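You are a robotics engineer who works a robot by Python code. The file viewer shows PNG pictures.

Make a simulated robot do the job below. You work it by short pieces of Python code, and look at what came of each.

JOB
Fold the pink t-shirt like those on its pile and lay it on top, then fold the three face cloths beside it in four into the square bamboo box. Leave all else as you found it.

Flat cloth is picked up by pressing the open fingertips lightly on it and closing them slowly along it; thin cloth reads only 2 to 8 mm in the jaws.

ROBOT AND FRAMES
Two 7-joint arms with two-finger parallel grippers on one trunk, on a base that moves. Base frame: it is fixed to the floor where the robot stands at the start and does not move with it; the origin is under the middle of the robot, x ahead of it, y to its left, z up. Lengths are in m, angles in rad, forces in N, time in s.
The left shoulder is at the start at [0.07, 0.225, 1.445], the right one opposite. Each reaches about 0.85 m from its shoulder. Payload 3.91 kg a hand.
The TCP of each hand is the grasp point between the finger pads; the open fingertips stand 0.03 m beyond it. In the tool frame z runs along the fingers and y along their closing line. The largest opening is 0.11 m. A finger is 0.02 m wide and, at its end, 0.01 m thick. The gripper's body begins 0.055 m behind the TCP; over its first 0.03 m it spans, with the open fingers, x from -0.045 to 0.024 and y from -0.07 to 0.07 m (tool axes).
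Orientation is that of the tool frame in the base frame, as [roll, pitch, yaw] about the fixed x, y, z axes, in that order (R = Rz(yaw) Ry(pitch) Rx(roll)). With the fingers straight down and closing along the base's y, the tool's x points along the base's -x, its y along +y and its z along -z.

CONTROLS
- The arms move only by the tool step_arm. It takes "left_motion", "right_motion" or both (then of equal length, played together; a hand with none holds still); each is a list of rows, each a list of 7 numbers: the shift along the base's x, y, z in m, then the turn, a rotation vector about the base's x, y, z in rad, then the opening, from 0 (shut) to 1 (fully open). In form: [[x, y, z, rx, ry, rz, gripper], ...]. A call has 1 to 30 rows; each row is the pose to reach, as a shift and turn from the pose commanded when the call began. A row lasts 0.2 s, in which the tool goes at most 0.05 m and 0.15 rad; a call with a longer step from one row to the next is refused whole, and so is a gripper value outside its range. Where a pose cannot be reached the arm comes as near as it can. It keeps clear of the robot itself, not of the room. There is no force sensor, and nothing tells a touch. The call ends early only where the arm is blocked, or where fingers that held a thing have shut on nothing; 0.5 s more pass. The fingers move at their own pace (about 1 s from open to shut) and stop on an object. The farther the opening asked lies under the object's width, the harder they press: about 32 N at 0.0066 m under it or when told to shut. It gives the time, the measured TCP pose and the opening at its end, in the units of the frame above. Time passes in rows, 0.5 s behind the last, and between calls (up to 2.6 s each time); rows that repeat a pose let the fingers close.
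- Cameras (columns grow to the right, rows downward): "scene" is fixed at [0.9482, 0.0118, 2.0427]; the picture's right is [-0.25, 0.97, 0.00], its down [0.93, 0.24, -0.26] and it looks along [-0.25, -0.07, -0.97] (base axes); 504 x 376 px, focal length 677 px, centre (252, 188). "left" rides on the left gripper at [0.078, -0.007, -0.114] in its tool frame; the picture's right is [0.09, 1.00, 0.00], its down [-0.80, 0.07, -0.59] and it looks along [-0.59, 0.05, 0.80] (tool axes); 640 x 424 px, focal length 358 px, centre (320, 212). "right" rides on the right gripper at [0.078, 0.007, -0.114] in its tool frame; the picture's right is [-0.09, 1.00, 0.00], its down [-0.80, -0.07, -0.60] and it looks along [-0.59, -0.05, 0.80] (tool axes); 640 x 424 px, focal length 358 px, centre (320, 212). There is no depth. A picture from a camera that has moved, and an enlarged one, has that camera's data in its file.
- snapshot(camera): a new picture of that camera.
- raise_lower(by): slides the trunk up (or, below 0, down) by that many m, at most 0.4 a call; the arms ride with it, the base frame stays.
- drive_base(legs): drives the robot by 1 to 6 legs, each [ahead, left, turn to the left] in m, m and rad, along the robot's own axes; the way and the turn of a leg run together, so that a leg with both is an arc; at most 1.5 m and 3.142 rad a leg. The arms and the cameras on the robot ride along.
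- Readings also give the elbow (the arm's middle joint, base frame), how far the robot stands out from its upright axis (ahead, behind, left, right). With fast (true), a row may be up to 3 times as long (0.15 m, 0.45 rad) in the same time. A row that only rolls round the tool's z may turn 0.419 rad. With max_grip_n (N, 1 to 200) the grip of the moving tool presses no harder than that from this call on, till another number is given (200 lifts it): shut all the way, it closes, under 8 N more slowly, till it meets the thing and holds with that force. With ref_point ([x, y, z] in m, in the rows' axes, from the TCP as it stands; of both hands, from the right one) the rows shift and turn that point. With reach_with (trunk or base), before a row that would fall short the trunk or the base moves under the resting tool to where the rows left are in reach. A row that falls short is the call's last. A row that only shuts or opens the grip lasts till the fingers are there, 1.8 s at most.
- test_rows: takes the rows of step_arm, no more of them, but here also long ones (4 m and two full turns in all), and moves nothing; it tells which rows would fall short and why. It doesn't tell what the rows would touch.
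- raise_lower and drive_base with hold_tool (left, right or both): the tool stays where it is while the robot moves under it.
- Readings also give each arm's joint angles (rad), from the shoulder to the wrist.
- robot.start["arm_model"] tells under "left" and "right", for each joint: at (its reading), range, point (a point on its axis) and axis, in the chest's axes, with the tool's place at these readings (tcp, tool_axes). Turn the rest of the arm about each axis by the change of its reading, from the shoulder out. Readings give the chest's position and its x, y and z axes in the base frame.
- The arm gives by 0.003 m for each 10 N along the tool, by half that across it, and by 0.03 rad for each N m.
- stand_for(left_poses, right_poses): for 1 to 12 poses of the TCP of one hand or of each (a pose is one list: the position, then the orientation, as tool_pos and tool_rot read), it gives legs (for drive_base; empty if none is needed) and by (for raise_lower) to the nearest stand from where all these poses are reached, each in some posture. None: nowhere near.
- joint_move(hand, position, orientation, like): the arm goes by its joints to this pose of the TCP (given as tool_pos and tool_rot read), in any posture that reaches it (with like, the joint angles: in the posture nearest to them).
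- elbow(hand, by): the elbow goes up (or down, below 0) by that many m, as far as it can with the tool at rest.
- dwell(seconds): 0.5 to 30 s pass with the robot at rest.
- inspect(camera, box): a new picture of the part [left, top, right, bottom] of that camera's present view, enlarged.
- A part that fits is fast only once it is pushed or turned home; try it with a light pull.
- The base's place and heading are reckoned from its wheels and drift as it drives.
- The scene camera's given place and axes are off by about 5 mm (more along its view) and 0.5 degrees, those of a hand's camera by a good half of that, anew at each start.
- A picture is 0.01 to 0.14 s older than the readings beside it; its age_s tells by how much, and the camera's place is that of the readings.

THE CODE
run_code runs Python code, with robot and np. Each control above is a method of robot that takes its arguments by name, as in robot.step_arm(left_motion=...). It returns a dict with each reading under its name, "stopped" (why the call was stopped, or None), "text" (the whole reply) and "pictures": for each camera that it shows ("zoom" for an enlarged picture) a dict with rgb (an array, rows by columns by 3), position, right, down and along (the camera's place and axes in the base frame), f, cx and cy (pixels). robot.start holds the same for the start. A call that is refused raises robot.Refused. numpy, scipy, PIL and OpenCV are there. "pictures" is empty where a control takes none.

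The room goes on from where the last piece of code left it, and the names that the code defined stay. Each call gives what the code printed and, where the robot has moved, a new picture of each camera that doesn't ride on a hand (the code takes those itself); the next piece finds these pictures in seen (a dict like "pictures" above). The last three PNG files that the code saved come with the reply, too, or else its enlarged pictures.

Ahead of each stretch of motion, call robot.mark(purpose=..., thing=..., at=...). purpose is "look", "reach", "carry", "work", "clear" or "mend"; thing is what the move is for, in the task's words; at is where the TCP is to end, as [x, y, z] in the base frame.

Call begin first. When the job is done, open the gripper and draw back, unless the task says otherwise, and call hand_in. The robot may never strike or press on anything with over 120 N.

Request:
begin()

```text
The code runs in /workdir/runs/start0.
time: 0.0
left_tool_pos: [0.4219, 0.1357, 0.9517]
left_tool_rot: [3.142, -0.002, -3.142]
left_grip_width: 0.11
left_joint angles: [-0.068, 0.017, -0.246, 1.693, -0.016, -1.623, 0.264]
left_elbow: [0.069, 0.225, 1.144]
right_tool_pos: [0.5493, -0.1804, 1.0234]
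right_tool_rot: [3.142, -0.002, -3.14]
right_grip_width: 0.11
right_joint angles: [0.374, -0.082, 0.079, 1.368, -0.572, -1.765, 0.52]
right_elbow: [0.198, -0.202, 1.174]
trunk travel left (down, up): [-0.94, 0.0]
robot x, y, heading: [0.0004, -0.0035, 0.003]
stands out: [0.6, 0.26, 0.28, 0.28]
chest position: [0.0049, -0.0001, 1.4448]
chest axes: [[1.0, 0.0, -0.0034], [0.0, 1.0, 0.0001], [0.0034, -0.0001, 1.0]]
at 0 s; pictures: scene
```

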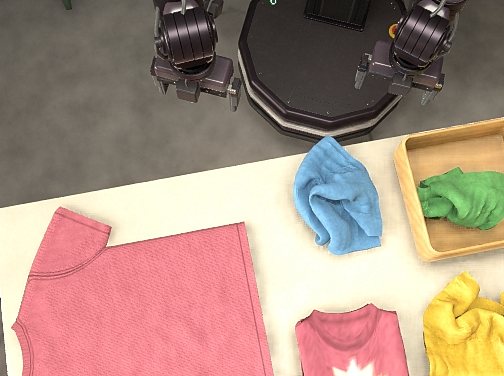

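```python
import numpy as np, cv2
from PIL import Image
print(robot.start.keys())
print({k:(v if k not in('pictures','arm_model','text') else None) for k,v in robot.start.items()})
P={}
for c in ['scene','left','right']:
    r=robot.snapshot(camera=c)
    p=r['pictures'][c]; P[c]=p
    print(c,{k:v for k,v in p.items() if k!='rgb'})
    im=Image.fromarray(p['rgb'])
    if c=='scene': im=im.resize((1008,752),Image.LANCZOS)
    im.save(f'{c}.png')
print(robot.start['arm_model'])
```

```text
dict_keys(['stopped', 'text', 'time', 'left_tool_pos', 'left_tool_rot', 'left_grip_width', 'left_joint angles', 'left_elbow', 'right_tool_pos', 'right_tool_rot', 'right_grip_width', 'right_joint angles', 'right_elbow', 'trunk travel left (down, up)', 'robot x, y, heading', 'stands out', 'chest position', 'chest axes', 'pictures', 'arm_model'])
{'stopped': None, 'text': None, 'time': 0.0, 'left_tool_pos': [0.4219, 0.1357, 0.9517], 'left_tool_rot': [3.142, -0.002, -3.142], 'left_grip_width': 0.11, 'left_joint angles': [-0.068, 0.017, -0.246, 1.693, -0.016, -1.623, 0.264], 'left_elbow': [0.069, 0.225, 1.144], 'right_tool_pos': [0.5493, -0.1804, 1.0234], 'right_tool_rot': [3.142, -0.002, -3.14], 'right_grip_width': 0.11, 'right_joint angles': [0.374, -0.082, 0.079, 1.368, -0.572, -1.765, 0.52], 'right_elbow': [0.198, -0.202, 1.174], 'trunk travel left (down, up)': [-0.94, 0.0], 'robot x, y, heading': [0.0004, -0.0035, 0.003], 'stands out': [0.6, 0.26, 0.28, 0.28], 'chest position': [0.0049, -0.0001, 1.4448], 'chest axes': [[1.0, 0.0, -0.0034], [0.0, 1.0, 0.0001], [0.0034, -0.0001, 1.0]], 'pictures': None, 'arm_model': None}
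scene {'position': array([0.9482, 0.0118, 2.0427]), 'right': array([-0.2536,  0.9673,  0.    ]), 'down': array([ 0.9336,  0.2447, -0.2618]), 'along': array([-0.2533, -0.0664, -0.9651]), 'f': 677.0, 'cx': 252.0, 'cy': 188.0, 'age_s': 0.043}
left {'position': array([0.3444, 0.128 , 1.0662]), 'right': array([-0.0869,  0.9962,  0.0016]), 'down': array([0.8023, 0.069 , 0.593 ]), 'along': array([ 0.5906,  0.0529, -0.8052]), 'f': 358.1, 'cx': 320.0, 'cy': 212.0, 'age_s': 0.039}
right {'position': array([ 0.4705, -0.1739,  1.1373]), 'right': array([0.0881, 0.9961, 0.0016]), 'down': array([ 0.8014, -0.0718,  0.5938]), 'along': array([ 0.5916, -0.051 , -0.8046]), 'f': 358.1, 'cx': 320.0, 'cy': 212.0, 'age_s': 0.017}
{'left': {'at': [-0.06737, 0.01693, -0.24696, 1.69297, -0.01606, -1.62246, 0.26354], 'range': [[-1.15192, 2.96706], [-0.40143, 2.56563], [-2.56563, 2.56563], [0.03491, 2.51327], [-1.46608, 1.46608], [-2.00713, 2.00713], [-3.00197, 3.00197]], 'point': [[0.0651, 0.1551, 0.0004], [0.0651, 0.2251, 0.0004], [0.0593, 0.2267, -0.0894], [0.0652, 0.2253, -0.3003], [0.3422, 0.1553, -0.3043], [0.4145, 0.1358, -0.3001], [0.4147, 0.1358, -0.3551]], 'axis': [[0.0, -1.0, 0.0001], [0.998, 0.0, -0.064], [0.0639, -0.0168, 0.9978], [-0.245, -0.9695, -0.0007], [-0.0544, 0.0131, 0.9984], [-0.2604, -0.9655, -0.0015], [-0.0045, -0.0004, 1.0]], 'slides': [False, False, False, False, False, False, False], 'tcp': [0.4153, 0.1359, -0.4901], 'tool_axes': [[-1.0, -0.0001, -0.0045], [-0.0001, 1.0, 0.0004], [0.0045, 0.0004, -1.0]]}, 'right': {'at': [0.37298, -0.08255, 0.07854, 1.36904, -0.57299, -1.76435, 0.51976], 'range': [[-1.15192, 2.96706], [-0.40143, 2.56563], [-2.56563, 2.56563], [0.03491, 2.51327], [-1.46608, 1.46608], [-2.00713, 2.00713], [-3.00197, 3.00197]], 'point': [[0.0651, -0.1549, 0.0004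], [0.0651, -0.2249, 0.0004], [0.098, -0.2175, -0.083], [0.1935, -0.2017, -0.2704], [0.4775, -0.2169, -0.2423], [0.5412, -0.1803, -0.2275], [0.5415, -0.1803, -0.2825]], 'axis': [[0.0, -1.0, 0.0001], [-0.93, 0.0, -0.3676], [0.3663, 0.0823, -0.9268], [-0.0427, -0.9935, -0.1051], [0.1726, 0.0963, -0.9803], [0.4976, -0.8674, 0.0024], [0.0059, 0.0006, -1.0]], 'slides': [False, False, False, False, False, False, False], 'tcp': [0.5423, -0.1802, -0.4175], 'tool_axes': [[-1.0, -0.0011, -0.0059], [-0.0011, 1.0, 0.0006], [0.0059, 0.0006, -1.0]]}}
at 0 s; pictures: scene.png, left.png, right.png
```

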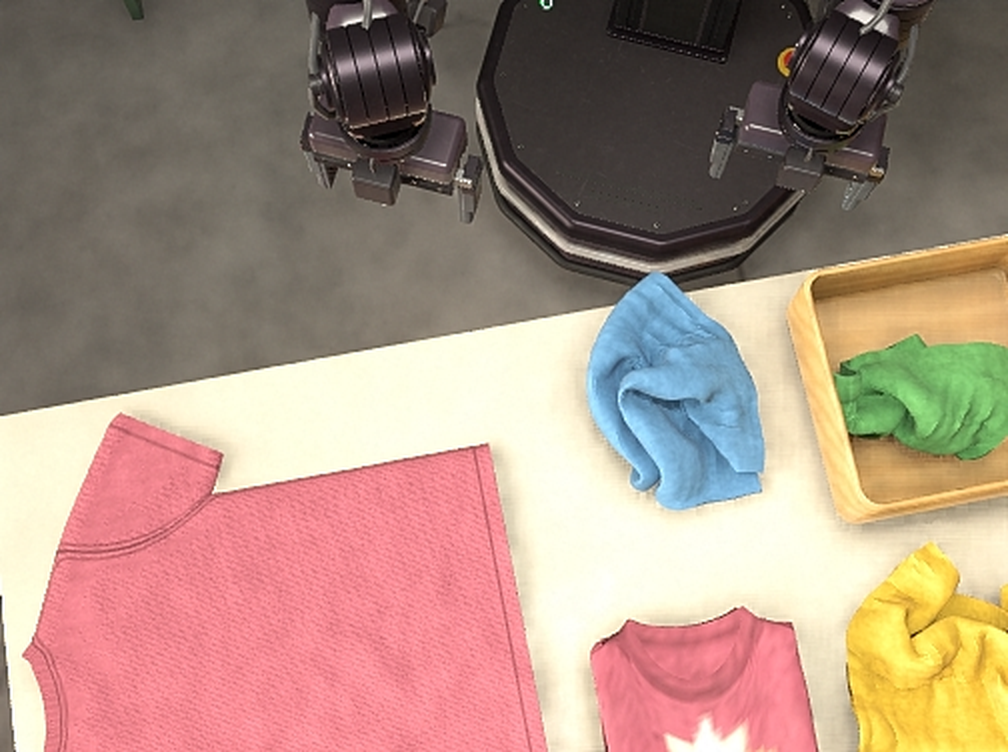

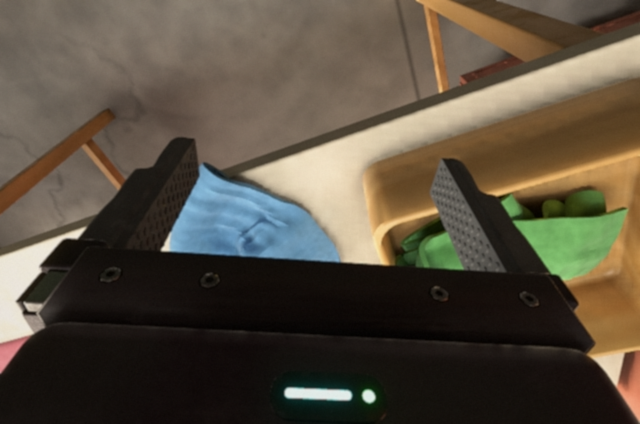

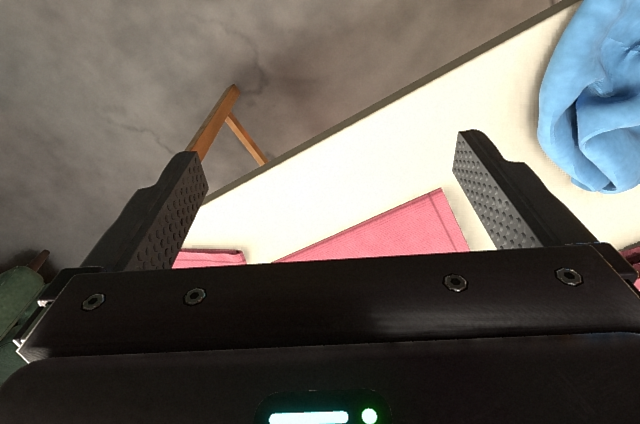

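```python
def ray(p,u,v):
    d=np.array(p['along'])+np.array(p['right'])*(u-p['cx'])/p['f']+np.array(p['down'])*(v-p['cy'])/p['f']
    return np.array(p['position']),d/np.linalg.norm(d)
def onz(p,u,v,z):
    o,d=ray(p,u,v); return o+d*(z-o[2])/d[2]
def tri(*obs):
    A=np.zeros((3,3));b=np.zeros(3);R=[]
    for p,u,v in obs:
        o,d=ray(p,u,v);M=np.eye(3)-np.outer(d,d);A+=M;b+=M@o;R.append((M,o))
    x=np.linalg.solve(A,b)
    return x,[float(np.linalg.norm(M@(x-o))) for M,o in R]
def proj(p,X):
    d=np.array(X)-p['position'];z=d@p['along']
    return np.array([p['cx']+p['f']*(d@p['right'])/z,p['cy']+p['f']*(d@p['down'])/z])
np.set_printoptions(precision=4,suppress=True)
print(tri((P['scene'],244.5,222),(P['right'],441.5,187.5)))
print(tri((P['scene'],328,136),(P['left'],203,163)))
print(tri((P['scene'],110.5,227),(P['right'],243,251)))
for box in [(200,100,504,376),(0,150,304,376)]:
    r=robot.inspect(camera='scene',box=list(box))
    z=r['pictures']['zoom'];print(z['rgb'].shape,{k:v for k,v in z.items() if k!='rgb'})
```

```text
(array([ 0.6902, -0.0657,  0.8124]), [0.00444467163652036, 0.004444671636520352])
(array([0.4892, 0.0448, 0.8128]), [0.0027136990265632733, 0.0027136990265632026])
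(array([ 0.7646, -0.302 ,  0.8084]), [0.00645589565667677, 0.006455895656676675])
(376, 504, 3) {'position': array([0.9482, 0.0118, 2.0427]), 'right': array([-0.2536,  0.9673,  0.    ]), 'down': array([ 0.9336,  0.2447, -0.2618]), 'along': array([-0.2533, -0.0664, -0.9651]), 'f': 922.3, 'cx': 160.7, 'cy': 119.9, 'age_s': 0.043}
(376, 504, 3) {'position': array([0.9482, 0.0118, 2.0427]), 'right': array([-0.2536,  0.9673,  0.    ]), 'down': array([ 0.9336,  0.2447, -0.2618]), 'along': array([-0.2533, -0.0664, -0.9651]), 'f': 1122.4, 'cx': 417.8, 'cy': 64.3, 'age_s': 0.043}
at 0 s; pictures: 005_zoom.png, 006_zoom.png
```

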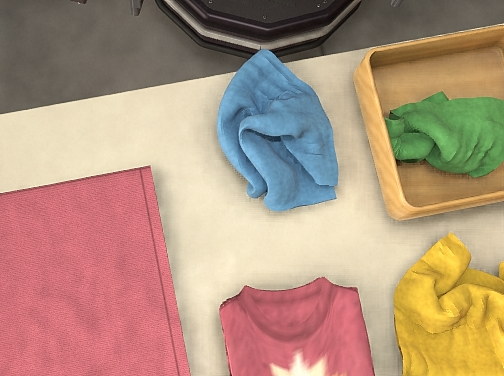

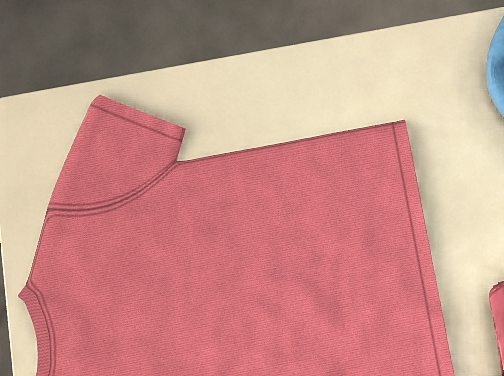

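```python
ZT=0.805
s=P['scene']
for name,(u,v) in dict(edgeL=(0,207),edgeR=(400,136),hem=(244.5,222),hem2=(272,375),sleeve1=(60.5,207),sleeve2=(111,227),pit=(107,247),sh=(28,277),collar=(11,327),pileL=(296,325),pileR=(397,312),tabend=(1,298),tabend2=(7,374)).items():
    print(name,onz(s,u,v,ZT))
r=robot.inspect(camera='left',box=[340,60,640,360])
r=robot.inspect(camera='scene',box=[380,105,504,275])
```

```text
edgeL [ 0.7793 -0.5222  0.805 ]
edgeR [0.4499 0.1772 0.805 ]
hem [ 0.6906 -0.0702  0.805 ]
hem2 [0.9447 0.0473 0.805 ]
sleeve1 [ 0.7505 -0.4122  0.805 ]
sleeve2 [ 0.763  -0.3086  0.805 ]
pit [ 0.8008 -0.3042  0.805 ]
sh [ 0.8904 -0.4269  0.805 ]
collar [ 0.983  -0.4261  0.805 ]
pileL [0.8499 0.0677 0.805 ]
pileR [0.7813 0.2386 0.805 ]
tabend [ 0.9389 -0.4614  0.805 ]
tabend2 [ 1.0616 -0.405   0.805 ]
at 0 s; pictures: 007_zoom.png, 008_zoom.png
```

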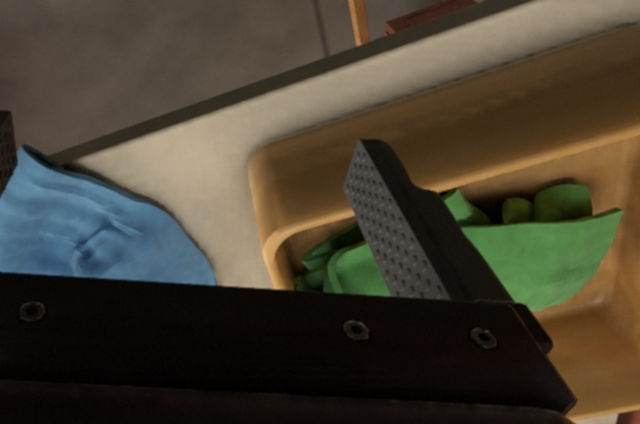

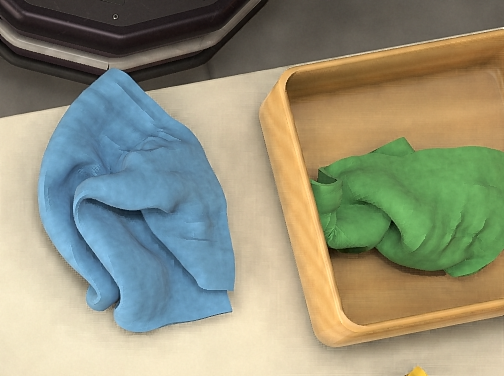

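```python
e0=onz(s,0,207,ZT);e1=onz(s,400,136,ZT)
B=(e1-e0);B/=np.linalg.norm(B);A=np.array([B[1],-B[0],0]);TH=np.arctan2(A[1],A[0]);print(A,B,TH,e0@A)
def ab(X): return np.array([X@A,X@B,X[2]])
print('chair leg',onz(s,68,8,0),ab(onz(s,68,8,0)))
print('chair leg right cam',onz(P['right'],47,250,0),ab(onz(P['right'],47,250,0)), ab(onz(P['right'],30,268,0.45)))
print('leg right cam',ab(onz(P['right'],236,86,0)),'left cam',ab(onz(P['left'],110,111,0)),ab(onz(P['left'],443,92,0)))
print('base front', onz(s,330,140,0.1),onz(s,330,120,0.25))
from scipy.spatial.transform import Rotation as Rot
def rpy2R(r): return Rot.from_euler('xyz',r).as_matrix()
r=robot.test_rows(left_motion=[[0.03,0.12,0.33,0,-0.35,0.0,1]],right_motion=[[0.05,-0.02,0.28,0,-0.35,0.0,1]])
print(r['text'])
```

```text
[0.9047 0.4261 0.    ] [-0.4261  0.9047  0.    ] 0.4401419150232806 0.48251763309398693
chair leg [-0.0386 -0.8878  0.    ] [-0.4132 -0.7867  0.    ]
chair leg right cam [ 1.4037 -1.4263  0.    ] [ 0.6622 -1.8884  0.    ] [ 0.5577 -1.3806  0.45  ]
leg right cam [ 0.5208 -0.7591  0.    ] left cam [ 0.5206 -0.7705  0.    ] [0.8151 0.1945 0.    ]
base front [0.2325 0.0686 0.1   ] [0.2296 0.0509 0.25  ]
left hand would fall short: row 1 (row 1: the arm would meet the robot's body; short by 0.264 m and 0.279 rad; another posture of the arm reaches the last pose; with reach_with the robot looks for a place from which the rows are in reach)
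right hand would fall short: row 1 (row 1: the arm would meet the robot's body; short by 0.25 m and 0.314 rad; another posture of the arm reaches the last pose; with reach_with the robot looks for a place from which the rows are in reach)
at 0 s; pictures: scene
```

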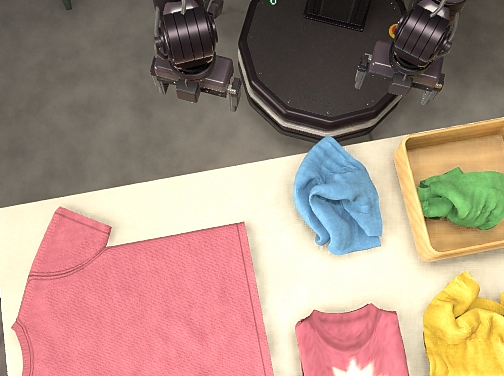

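```python
AM=robot.start['arm_model']
def fk(hand,q,full=False):
    m=AM[hand];R=np.eye(3);t=np.zeros(3);pts=[]
    for i in range(7):
        ax=np.array(m['axis'][i]);ax=ax/np.linalg.norm(ax);p=np.array(m['point'][i])
        pts.append(R@p+t)
        Ri=Rot.from_rotvec(ax*(q[i]-m['at'][i])).as_matrix()
        t=R@(p-Ri@p)+t;R=R@Ri
    pos=R@np.array(m['tcp'])+t;Rt=R@np.array(m['tool_axes']).T
    return (pos,Rt,pts) if full else (pos,Rt)
def tt(**k):
    r=robot.test_rows(**k);print(r['text'][:700]);return r
for L,Rr in [([0.10,0.10,0.25,0,-0.5,0.3,1],[0.08,-0.02,0.22,0,-0.5,0.3,1]),([0.15,0.10,0.35,0,-0.5,0.3,1],[0.12,-0.02,0.3,0,-0.5,0.3,1]),([0.18,0.12,0.28,0,-0.35,0.3,1],[0.14,-0.02,0.22,0,-0.35,0.3,1])]:
    tt(left_motion=[L],right_motion=[Rr])
```

```text
right hand would fall short: row 1 (row 1: the arm would meet the robot's body; short by 0.185 m and 0.454 rad; another posture of the arm reaches the last pose; with reach_with the robot looks for a place from which the rows are in reach)
left hand would fall short: row 1 (row 1: the arm would meet the robot's body; short by 0.215 m and 0.332 rad; another posture of the arm reaches the last pose; with reach_with the robot looks for a place from which the rows are in reach)
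right hand would fall short: row 1 (row 1: the arm would meet the robot's body; short by 0.273 m and 0.489 rad; another posture of the arm reaches the last pose; with reach_with the robot looks for a place from which the rows are in reach)
left hand would fall short: row 1 (row 1: the arm would meet the robot's body; short by 0.155 m and 0.209 rad; another posture of the arm reaches the last pose; with reach_with the robot looks for a place from which the rows are in reach)
right hand would fall short: row 1 (row 1: the arm would meet the robot's body; short by 0.195 m and 0.349 rad; another posture of the arm reaches the last pose; with reach_with the robot looks for a place from which the rows are in reach)
at 0 s; pictures: scene
```

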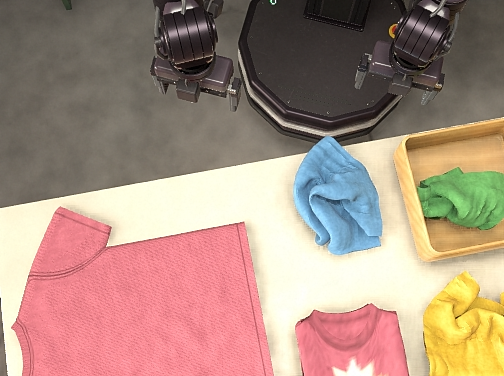

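```python
import io,contextlib
def T(**k):
    r=robot.test_rows(**k);return r['text']
print(T(left_motion=[[0.10,0.10,0.25,0,-0.5,0.3,1]]))
for Rr in ([0.08,-0.02,0.22,0,-0.75,0.3,1],[0.08,-0.02,0.15,0,-0.5,0.3,1],[0.05,-0.1,0.18,0,-0.6,0.0,1],[0.1,-0.05,0.28,0,-0.85,0.0,1]):
    print(Rr,T(right_motion=[Rr])[:200])
for L in ([0.15,0.10,0.33,0,-0.7,0.3,1],[0.12,0.15,0.28,0,-0.6,0.4,1]):
    print(L,T(left_motion=[L])[:200])
r=robot.test_rows(left_motion=[[0.10,0.10,0.25,0,-0.5,0.3,1]]);print(r.keys())
```

```text
every row is in reach
[0.08, -0.02, 0.22, 0, -0.75, 0.3, 1] every row is in reach
[0.08, -0.02, 0.15, 0, -0.5, 0.3, 1] every row is in reach
[0.05, -0.1, 0.18, 0, -0.6, 0.0, 1] every row is in reach
[0.1, -0.05, 0.28, 0, -0.85, 0.0, 1] every row is in reach
[0.15, 0.1, 0.33, 0, -0.7, 0.3, 1] every row is in reach
[0.12, 0.15, 0.28, 0, -0.6, 0.4, 1] every row is in reach
dict_keys(['stopped', 'text', 'every row is in reach', 'pictures'])
at 0 s; pictures: scene
```

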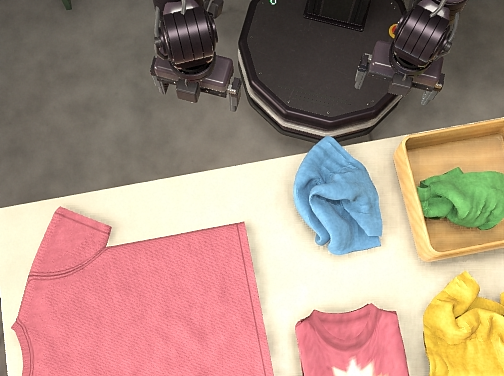

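```python
from scipy.spatial.transform import Slerp
LAST=dict(robot.start)
CMD={h:dict(p=np.array(LAST[h+'_tool_pos']),R=rpy2R(LAST[h+'_tool_rot']),g=1.0) for h in('left','right')}
def sync(r,hands=('left','right')):
    for h in hands:
        CMD[h]['p']=np.array(r[h+'_tool_pos']);CMD[h]['R']=rpy2R(r[h+'_tool_rot'])
def upd(r):
    for k,v in r.items():
        if k not in('pictures',): LAST[k]=v
def show(r=None):
    r=r or LAST
    for h in('left','right'):
        print(h,np.array(r[h+'_tool_pos']),'ab',ab(np.array(r[h+'_tool_pos'])),np.array(r[h+'_tool_rot']),'w',r[h+'_grip_width'],'err',np.array(r[h+'_tool_pos'])-CMD[h]['p'],'q',r[h+'_joint angles'])
    print('t',r['time'],'stopped',r.get('stopped'),'base',r['robot x, y, heading'],'chest',r['chest position'])
def seg(p0,R0,g0,p1,R1,g1,n,ease=False):
    rv=Rot.from_matrix(R1@R0.T).as_rotvec();out=[]
    for i in range(1,n+1):
        t=i/n
        if ease: t=0.5*t+0.5*(3*t*t-2*t**3)
        out.append((p0+(p1-p0)*t,Rot.from_rotvec(rv*t).as_matrix()@R0,g0+(g1-g0)*t))
    return out
def nrows(p0,R0,p1,R1,v=0.04,w=0.115):
    return max(1,int(np.ceil(max(np.linalg.norm(p1-p0)/v,Rot.from_matrix(R1@R0.T).magnitude()/w)-1e-6)))
def torows(h,poses):
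    c=CMD[h]
    return [[*map(float,p-c['p']),*map(float,Rot.from_matrix(R@c['R'].T).as_rotvec()),float(np.clip(g,0,1))] for p,R,g in poses]
def play(left=None,right=None,test=False,**kw):
    d={h:list(x) for h,x in(('left',left),('right',right)) if x}
    n=max(len(x) for x in d.values())
    for h in d: d[h]+= [d[h][-1]]*(n-len(d[h]))
    if test:
        idx=sorted(set(np.linspace(0,n-1,min(n,30)).round().astype(int)))
        return robot.test_rows(**{h+'_motion':torows(h,[x[i] for i in idx]) for h,x in d.items()})['text']
    k=int(np.ceil(n/30));m=int(np.ceil(n/k))
    for i in range(0,n,m):
        r=robot.step_arm(**{h+'_motion':torows(h,x[i:i+m]) for h,x in d.items()},**kw);upd(r)
        if r['stopped']:
            print('STOPPED',r['stopped'],r['text']);sync(r,d.keys());return r
        for h,x in d.items():
            p,R,g=x[i:i+m][-1];CMD[h]=dict(p=np.array(p),R=np.array(R),g=g)
    return r
def cur(h): c=CMD[h];return c['p'].copy(),c['R'].copy(),c['g']
def snap(c,name=None,scale=1):
    p=robot.snapshot(camera=c)['pictures'][c]
    if name:
        im=Image.fromarray(p['rgb'])
        if scale!=1: im=im.resize((int(im.width*scale),int(im.height*scale)),Image.LANCZOS)
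        im.save(name+'.png')
    return p
def Rz(a): return Rot.from_rotvec([0,0,a]).as_matrix()
def Ry(a): return Rot.from_rotvec([0,a,0]).as_matrix()
def Rx(a): return Rot.from_rotvec([a,0,0]).as_matrix()
RD=np.diag([-1.,1,-1])
pl=np.array([0.50,0.25,1.20]);Rl=Rz(0.44)@Ry(-0.42)@RD
pr=np.array([0.63,-0.22,1.17]);Rr=Rz(0.35)@Ry(-0.45)@RD
L=seg(*cur('left'),pl,Rl,1,9,True);Rm=seg(*cur('right'),pr,Rr,1,9,True)
t=play(L,Rm,test=True);print(t)
if 'every row is in reach' in t and 'short' not in t:
    robot.mark(purpose='look',thing='t-shirt, pile, face cloths and box',at=pl.tolist())
    r=play(L,Rm);show();print(r['pictures'].keys())
    V1l=snap('left','left',1.6);V1r=snap('right','right',1.6)
```

```text
right hand would fall short: row 4, 5, 6, 7, 8, 9 (row 4: the arm would meet the robot's body; short by 0.012 m and 0.035 rad; another posture of the arm reaches the last pose; with reach_with the robot looks for a place from which the rows are in reach)
at 0 s; pictures: scene
```

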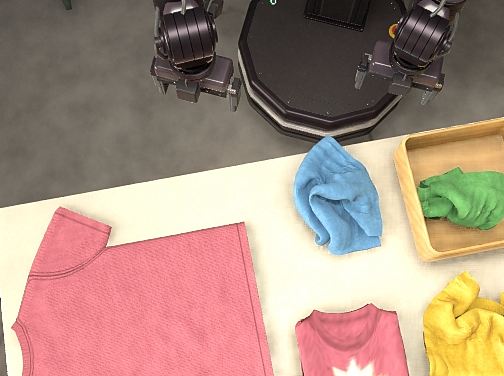

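```python
pr=np.array([0.62,-0.22,1.16]);Rr=Rz(0.30)@Ry(-0.52)@RD
Rm=seg(*cur('right'),pr,Rr,1,9,True)
t=play(L,Rm,test=True);print(t)
if 'short' not in t:
    robot.mark(purpose='look',thing='t-shirt, pile, face cloths and box',at=pl.tolist())
    r=play(L,Rm);show();print(r['pictures'].keys())
    V1l=snap('left','left',1.6);V1r=snap('right','right',1.6)
```

```text
every row is in reach
left [0.4993 0.2499 1.2006] ab [0.5582 0.0133 1.2006] [ 3.14   0.415 -2.703] w 0.11 err [-0.0007 -0.0001  0.0006] q [0.19, 0.218, -0.12, 2.121, 0.049, -1.925, 0.52]
right [ 0.6194 -0.22    1.1608] ab [ 0.4666 -0.4629  1.1608] [ 3.142  0.524 -2.845] w 0.11 err [-0.0006  0.      0.0008] q [0.459, -0.178, 0.36, 1.637, -0.782, -1.587, 0.155]
t 3.0 stopped None base [0.0004, -0.0035, 0.003] chest [0.0055, 0.0003, 1.4447]
dict_keys([])
at 3 s; pictures: scene, left.png, right.png
```

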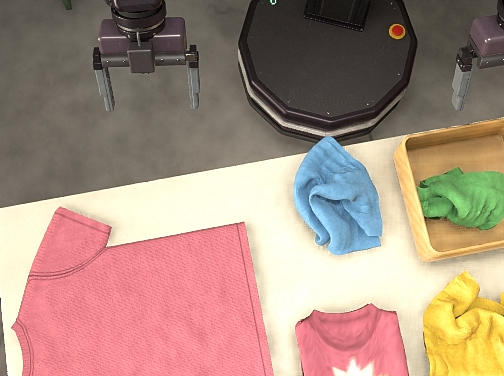

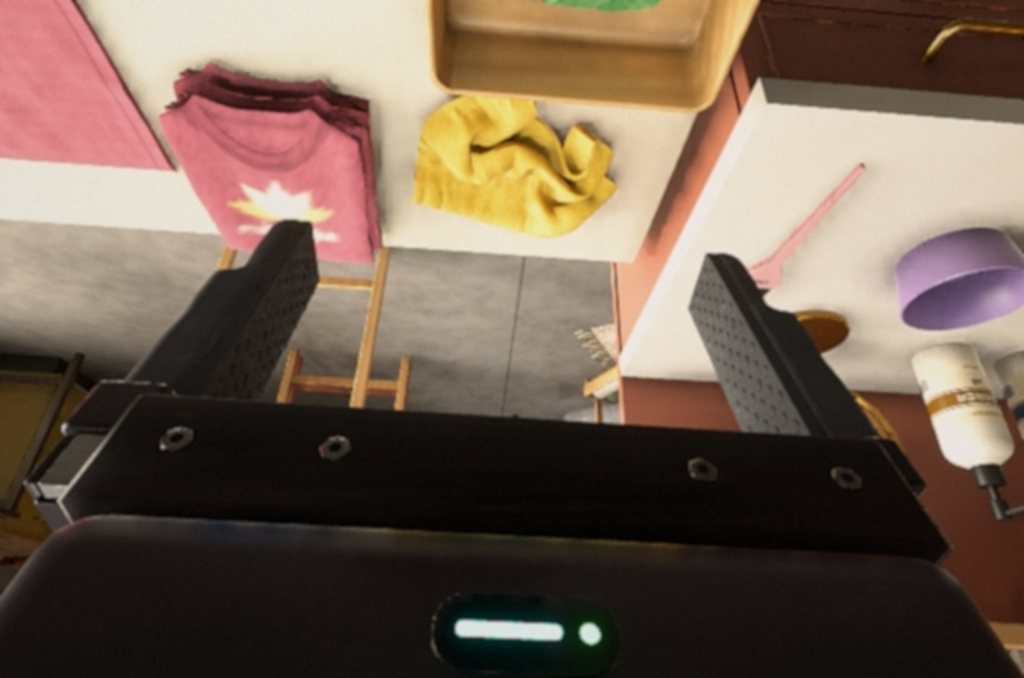

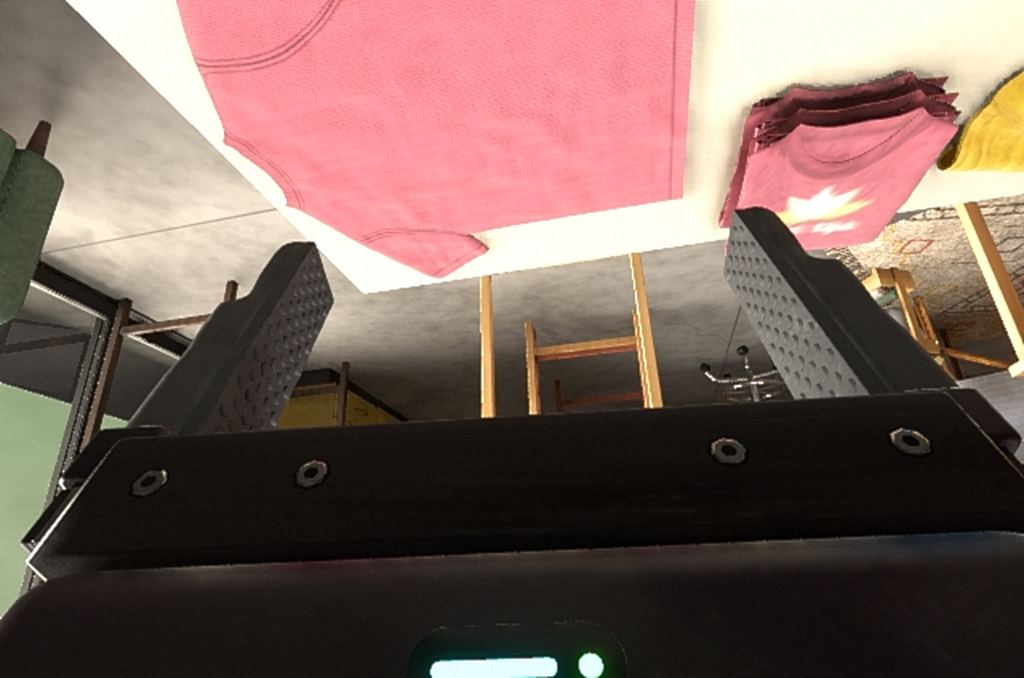

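```python
def W(a,b,z=0): return A*a+B*b+np.array([0,0,z])
def ortho(p,z=None,ar=(0.42,1.22),br=(-0.9,0.4),res=0.001,grid=0.1,name=None):
    z=ZT if z is None else z
    aa=np.arange(ar[1],ar[0],-res);bb=np.arange(br[1],br[0],-res)
    Bb,Aa=np.meshgrid(bb,aa)
    X=Aa[...,None]*A+Bb[...,None]*B+np.array([0,0,z])-p['position']
    d=X@p['along'];d=np.where(d>1e-3,d,1e-3)
    u=p['cx']+p['f']*(X@p['right'])/d;v=p['cy']+p['f']*(X@p['down'])/d
    im=cv2.remap(np.ascontiguousarray(p['rgb']),(u-0.5).astype(np.float32),(v-0.5).astype(np.float32),cv2.INTER_CUBIC)
    if grid:
        ov=im.copy()
        for a in np.arange(np.ceil(ar[0]/grid)*grid,ar[1],grid):
            y=int(round((ar[1]-a)/res));cv2.line(ov,(0,y),(im.shape[1],y),(0,0,0),1);cv2.putText(im,f'{a:.2f}',(2,y-2),0,0.45,(0,0,255),1);cv2.putText(ov,f'{a:.2f}',(2,y-2),0,0.45,(0,0,255),1)
        for b in np.arange(np.ceil(br[0]/grid)*grid,br[1],grid):
            x=int(round((br[1]-b)/res));cv2.line(ov,(x,0),(x,im.shape[0]),(0,0,0),1);cv2.putText(im,f'{b:.2f}',(x+2,12),0,0.45,(0,0,255),1);cv2.putText(ov,f'{b:.2f}',(x+2,12),0,0.45,(0,0,255),1)
        im=cv2.addWeighted(im,0.75,ov,0.25,0)
    if name: Image.fromarray(im).save(name+'.png')
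    return im
S1=snap('scene')
ortho(S1,name='o_s');ortho(V1l,name='o_l');ortho(V1r,name='o_r');
```

```text
at 3 s; pictures: o_s.png, o_l.png, o_r.png
```

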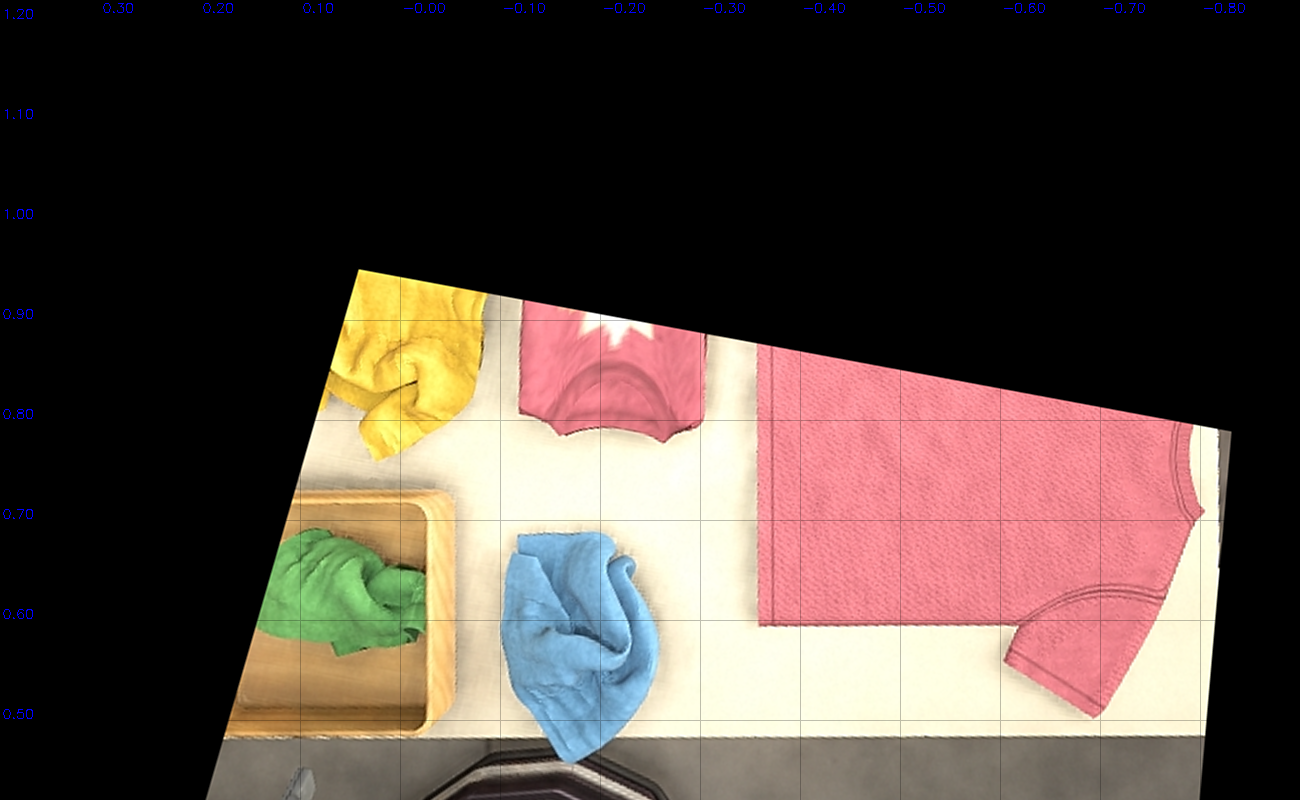

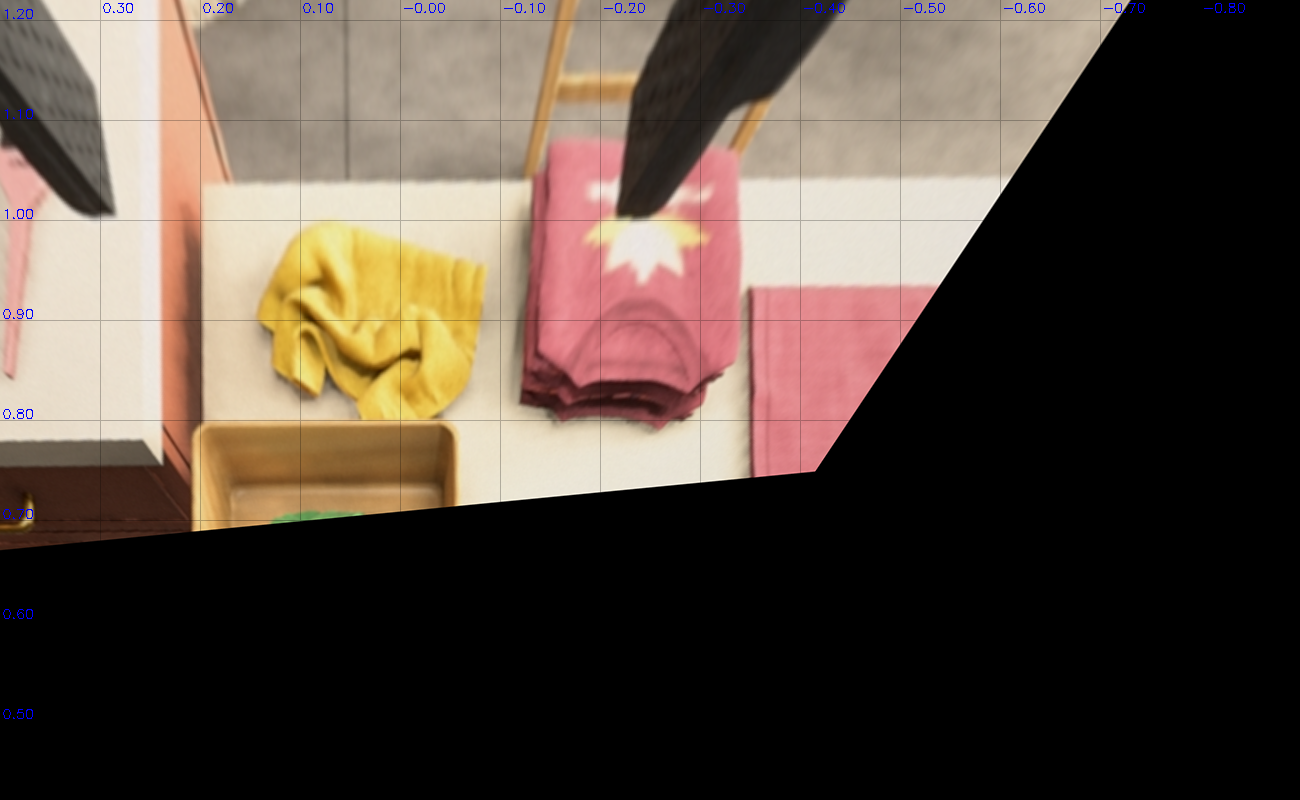

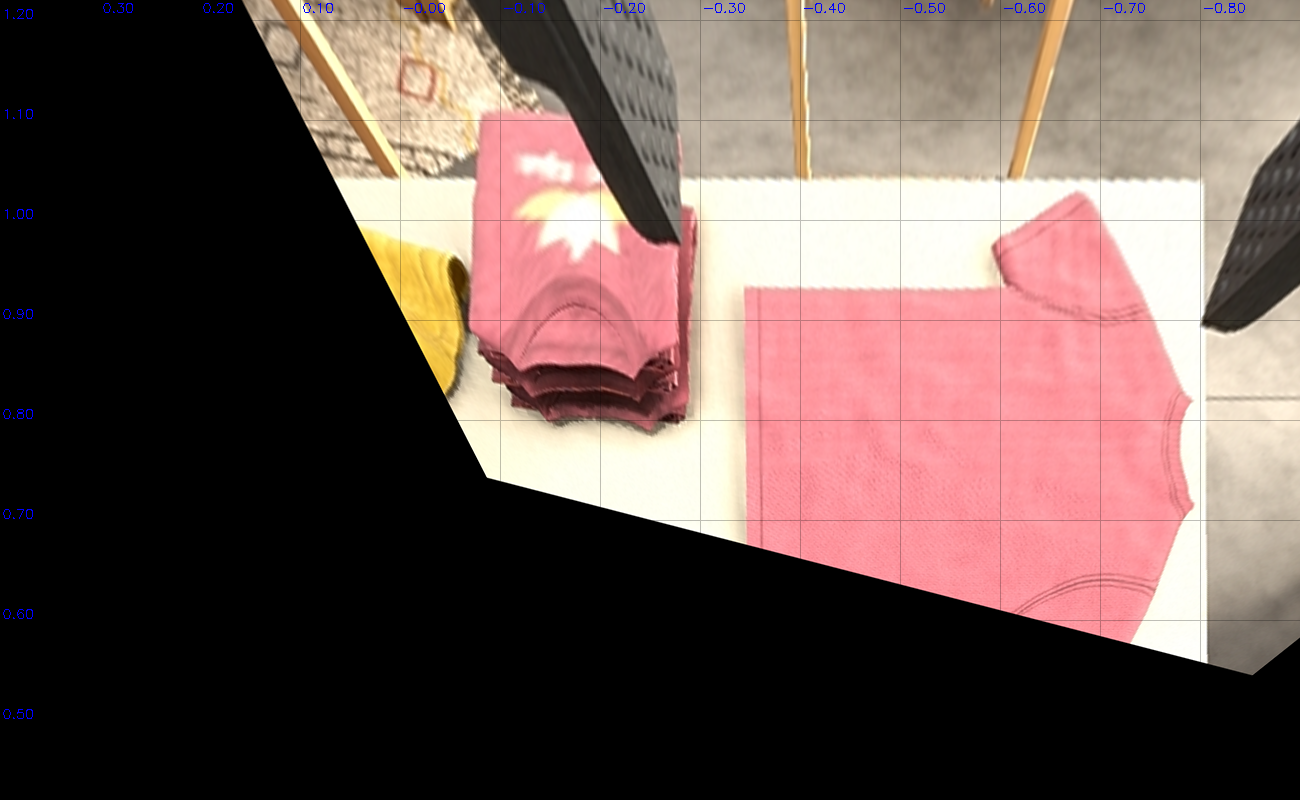

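```python
z1=robot.inspect(camera='right',box=[430,25,620,165])['pictures']['zoom']
z2=robot.inspect(camera='left',box=[80,25,270,175])['pictures']['zoom']
z3=robot.inspect(camera='scene',box=[280,285,420,376])['pictures']['zoom']
for z in(z1,z2,z3): print(z['rgb'].shape,z['f'],z['cx'],z['cy'])
print(ab(V1l['position']),ab(V1r['position']),ab(S1['position']))
for z in (0.25,0.3,0.35): print(onz(S1,305,14,z),onz(S1,364,29,z))
```

```text
(424, 640, 3) 1084.7 -300.9 566.3
(424, 640, 3) 1012.4 729.9 528.6
(376, 504, 3) 2437.2 -100.8 -300.8
[0.4407 0.0057 1.2735] [ 0.3436 -0.4381  1.2204] [ 0.8629 -0.3933  2.0427]
[-0.0763 -0.0952  0.25  ] [-0.0726  0.0835  0.25  ]
[-0.0478 -0.0922  0.3   ] [-0.0441  0.0815  0.3   ]
[-0.0192 -0.0892  0.35  ] [-0.0156  0.0795  0.35  ]
at 3 s; pictures: 032_zoom.png, 033_zoom.png, 034_zoom.png
```

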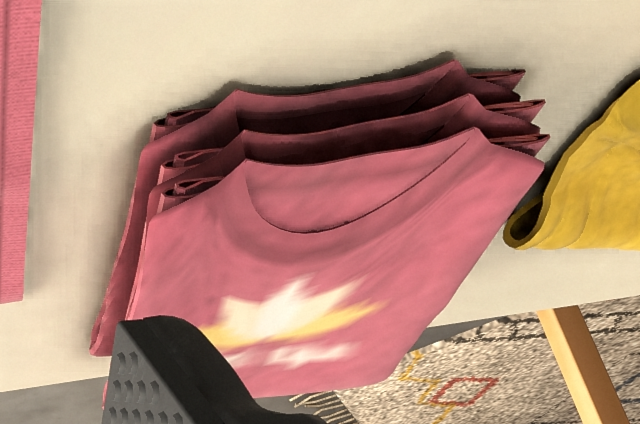

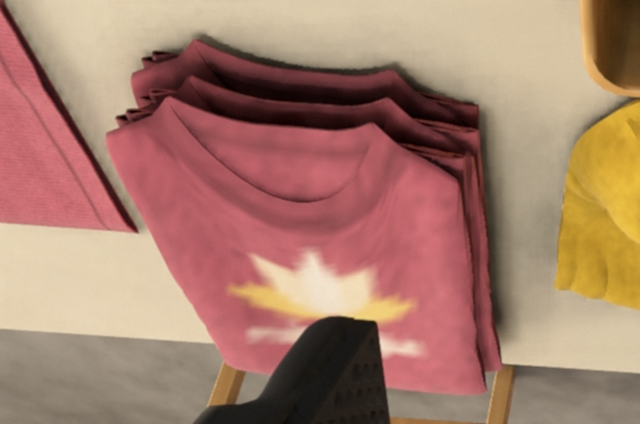

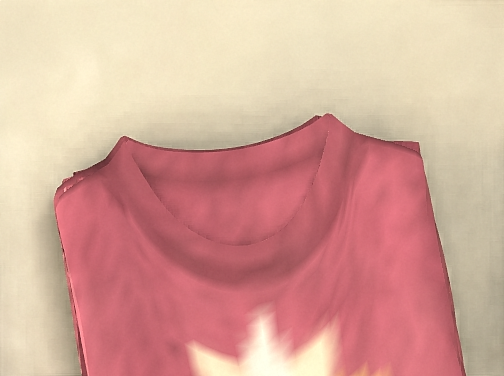

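```python
def tr(*o):
    x,e=tri(*o);print(ab(x),np.round(e,4));return ab(x)
tr((z1,246,160),(z2,168,96));tr((z1,476,128),(z2,376,123));tr((z1,543,165),(z2,460,180));tr((z1,385,383),(z2,485,393))
tr((z1,246,160),(z2,168,96),(z3,124,137));tr((z1,476,128),(z2,376,123),(z3,330,114))
print('bottom collar');tr((z1,236,90),(z2,195,40));tr((z1,456,60),(z2,396,70))
print('hem far');tr((z1,22,301),(z2,137,233))
for zz in (0.865,):
    for u,v in [(107,133),(460,180),(225,365),(485,393)]: print(ab(onz(z2,u,v,zz)))
    for u,v in [(56,197),(420,157)]: print(ab(onz(z3,u,v,zz)))
im1=ortho(V1l,z=0.868,ar=(0.45,1.1),br=(-0.4,0.3),grid=0.05)
im2=ortho(S1,z=0.868,ar=(0.45,1.1),br=(-0.4,0.3),grid=0.05)
Image.fromarray(np.hstack([im1,im2])).save('a.png')
im1=ortho(P['left'],z=0.868,ar=(0.45,1.1),br=(-0.4,0.3),grid=0.05)
im2=ortho(V1r,z=0.868,ar=(0.45,1.1),br=(-0.4,0.3),grid=0.05)
Image.fromarray(np.hstack([im1,im2])).save('b.png')
```

```text
[ 0.7858 -0.2565  0.8535] [0.0011 0.0011]
[ 0.7905 -0.1572  0.8549] [0.0007 0.0007]
[ 0.8182 -0.1194  0.8601] [0.0003 0.0003]
[ 0.9996 -0.1302  0.8634] [0.0013 0.0013]
[ 0.7829 -0.2606  0.8547] [0.0033 0.0053 0.0077]
[ 0.7889 -0.1611  0.8551] [0.0032 0.0043 0.0068]
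bottom collar
[ 0.7816 -0.2531  0.8149] [0.0015 0.0015]
[ 0.7887 -0.1546  0.8154] [0.0011 0.0011]
hem far
[ 0.9287 -0.345   0.8098] [0.0003 0.0003]
[ 0.803  -0.2895  0.865 ]
[ 0.8141 -0.118   0.865 ]
[ 0.9855 -0.2957  0.865 ]
[ 0.9952 -0.129   0.865 ]
[ 0.8029 -0.3065  0.865 ]
[ 0.8162 -0.1323  0.865 ]
at 3 s; pictures: a.png, b.png
```

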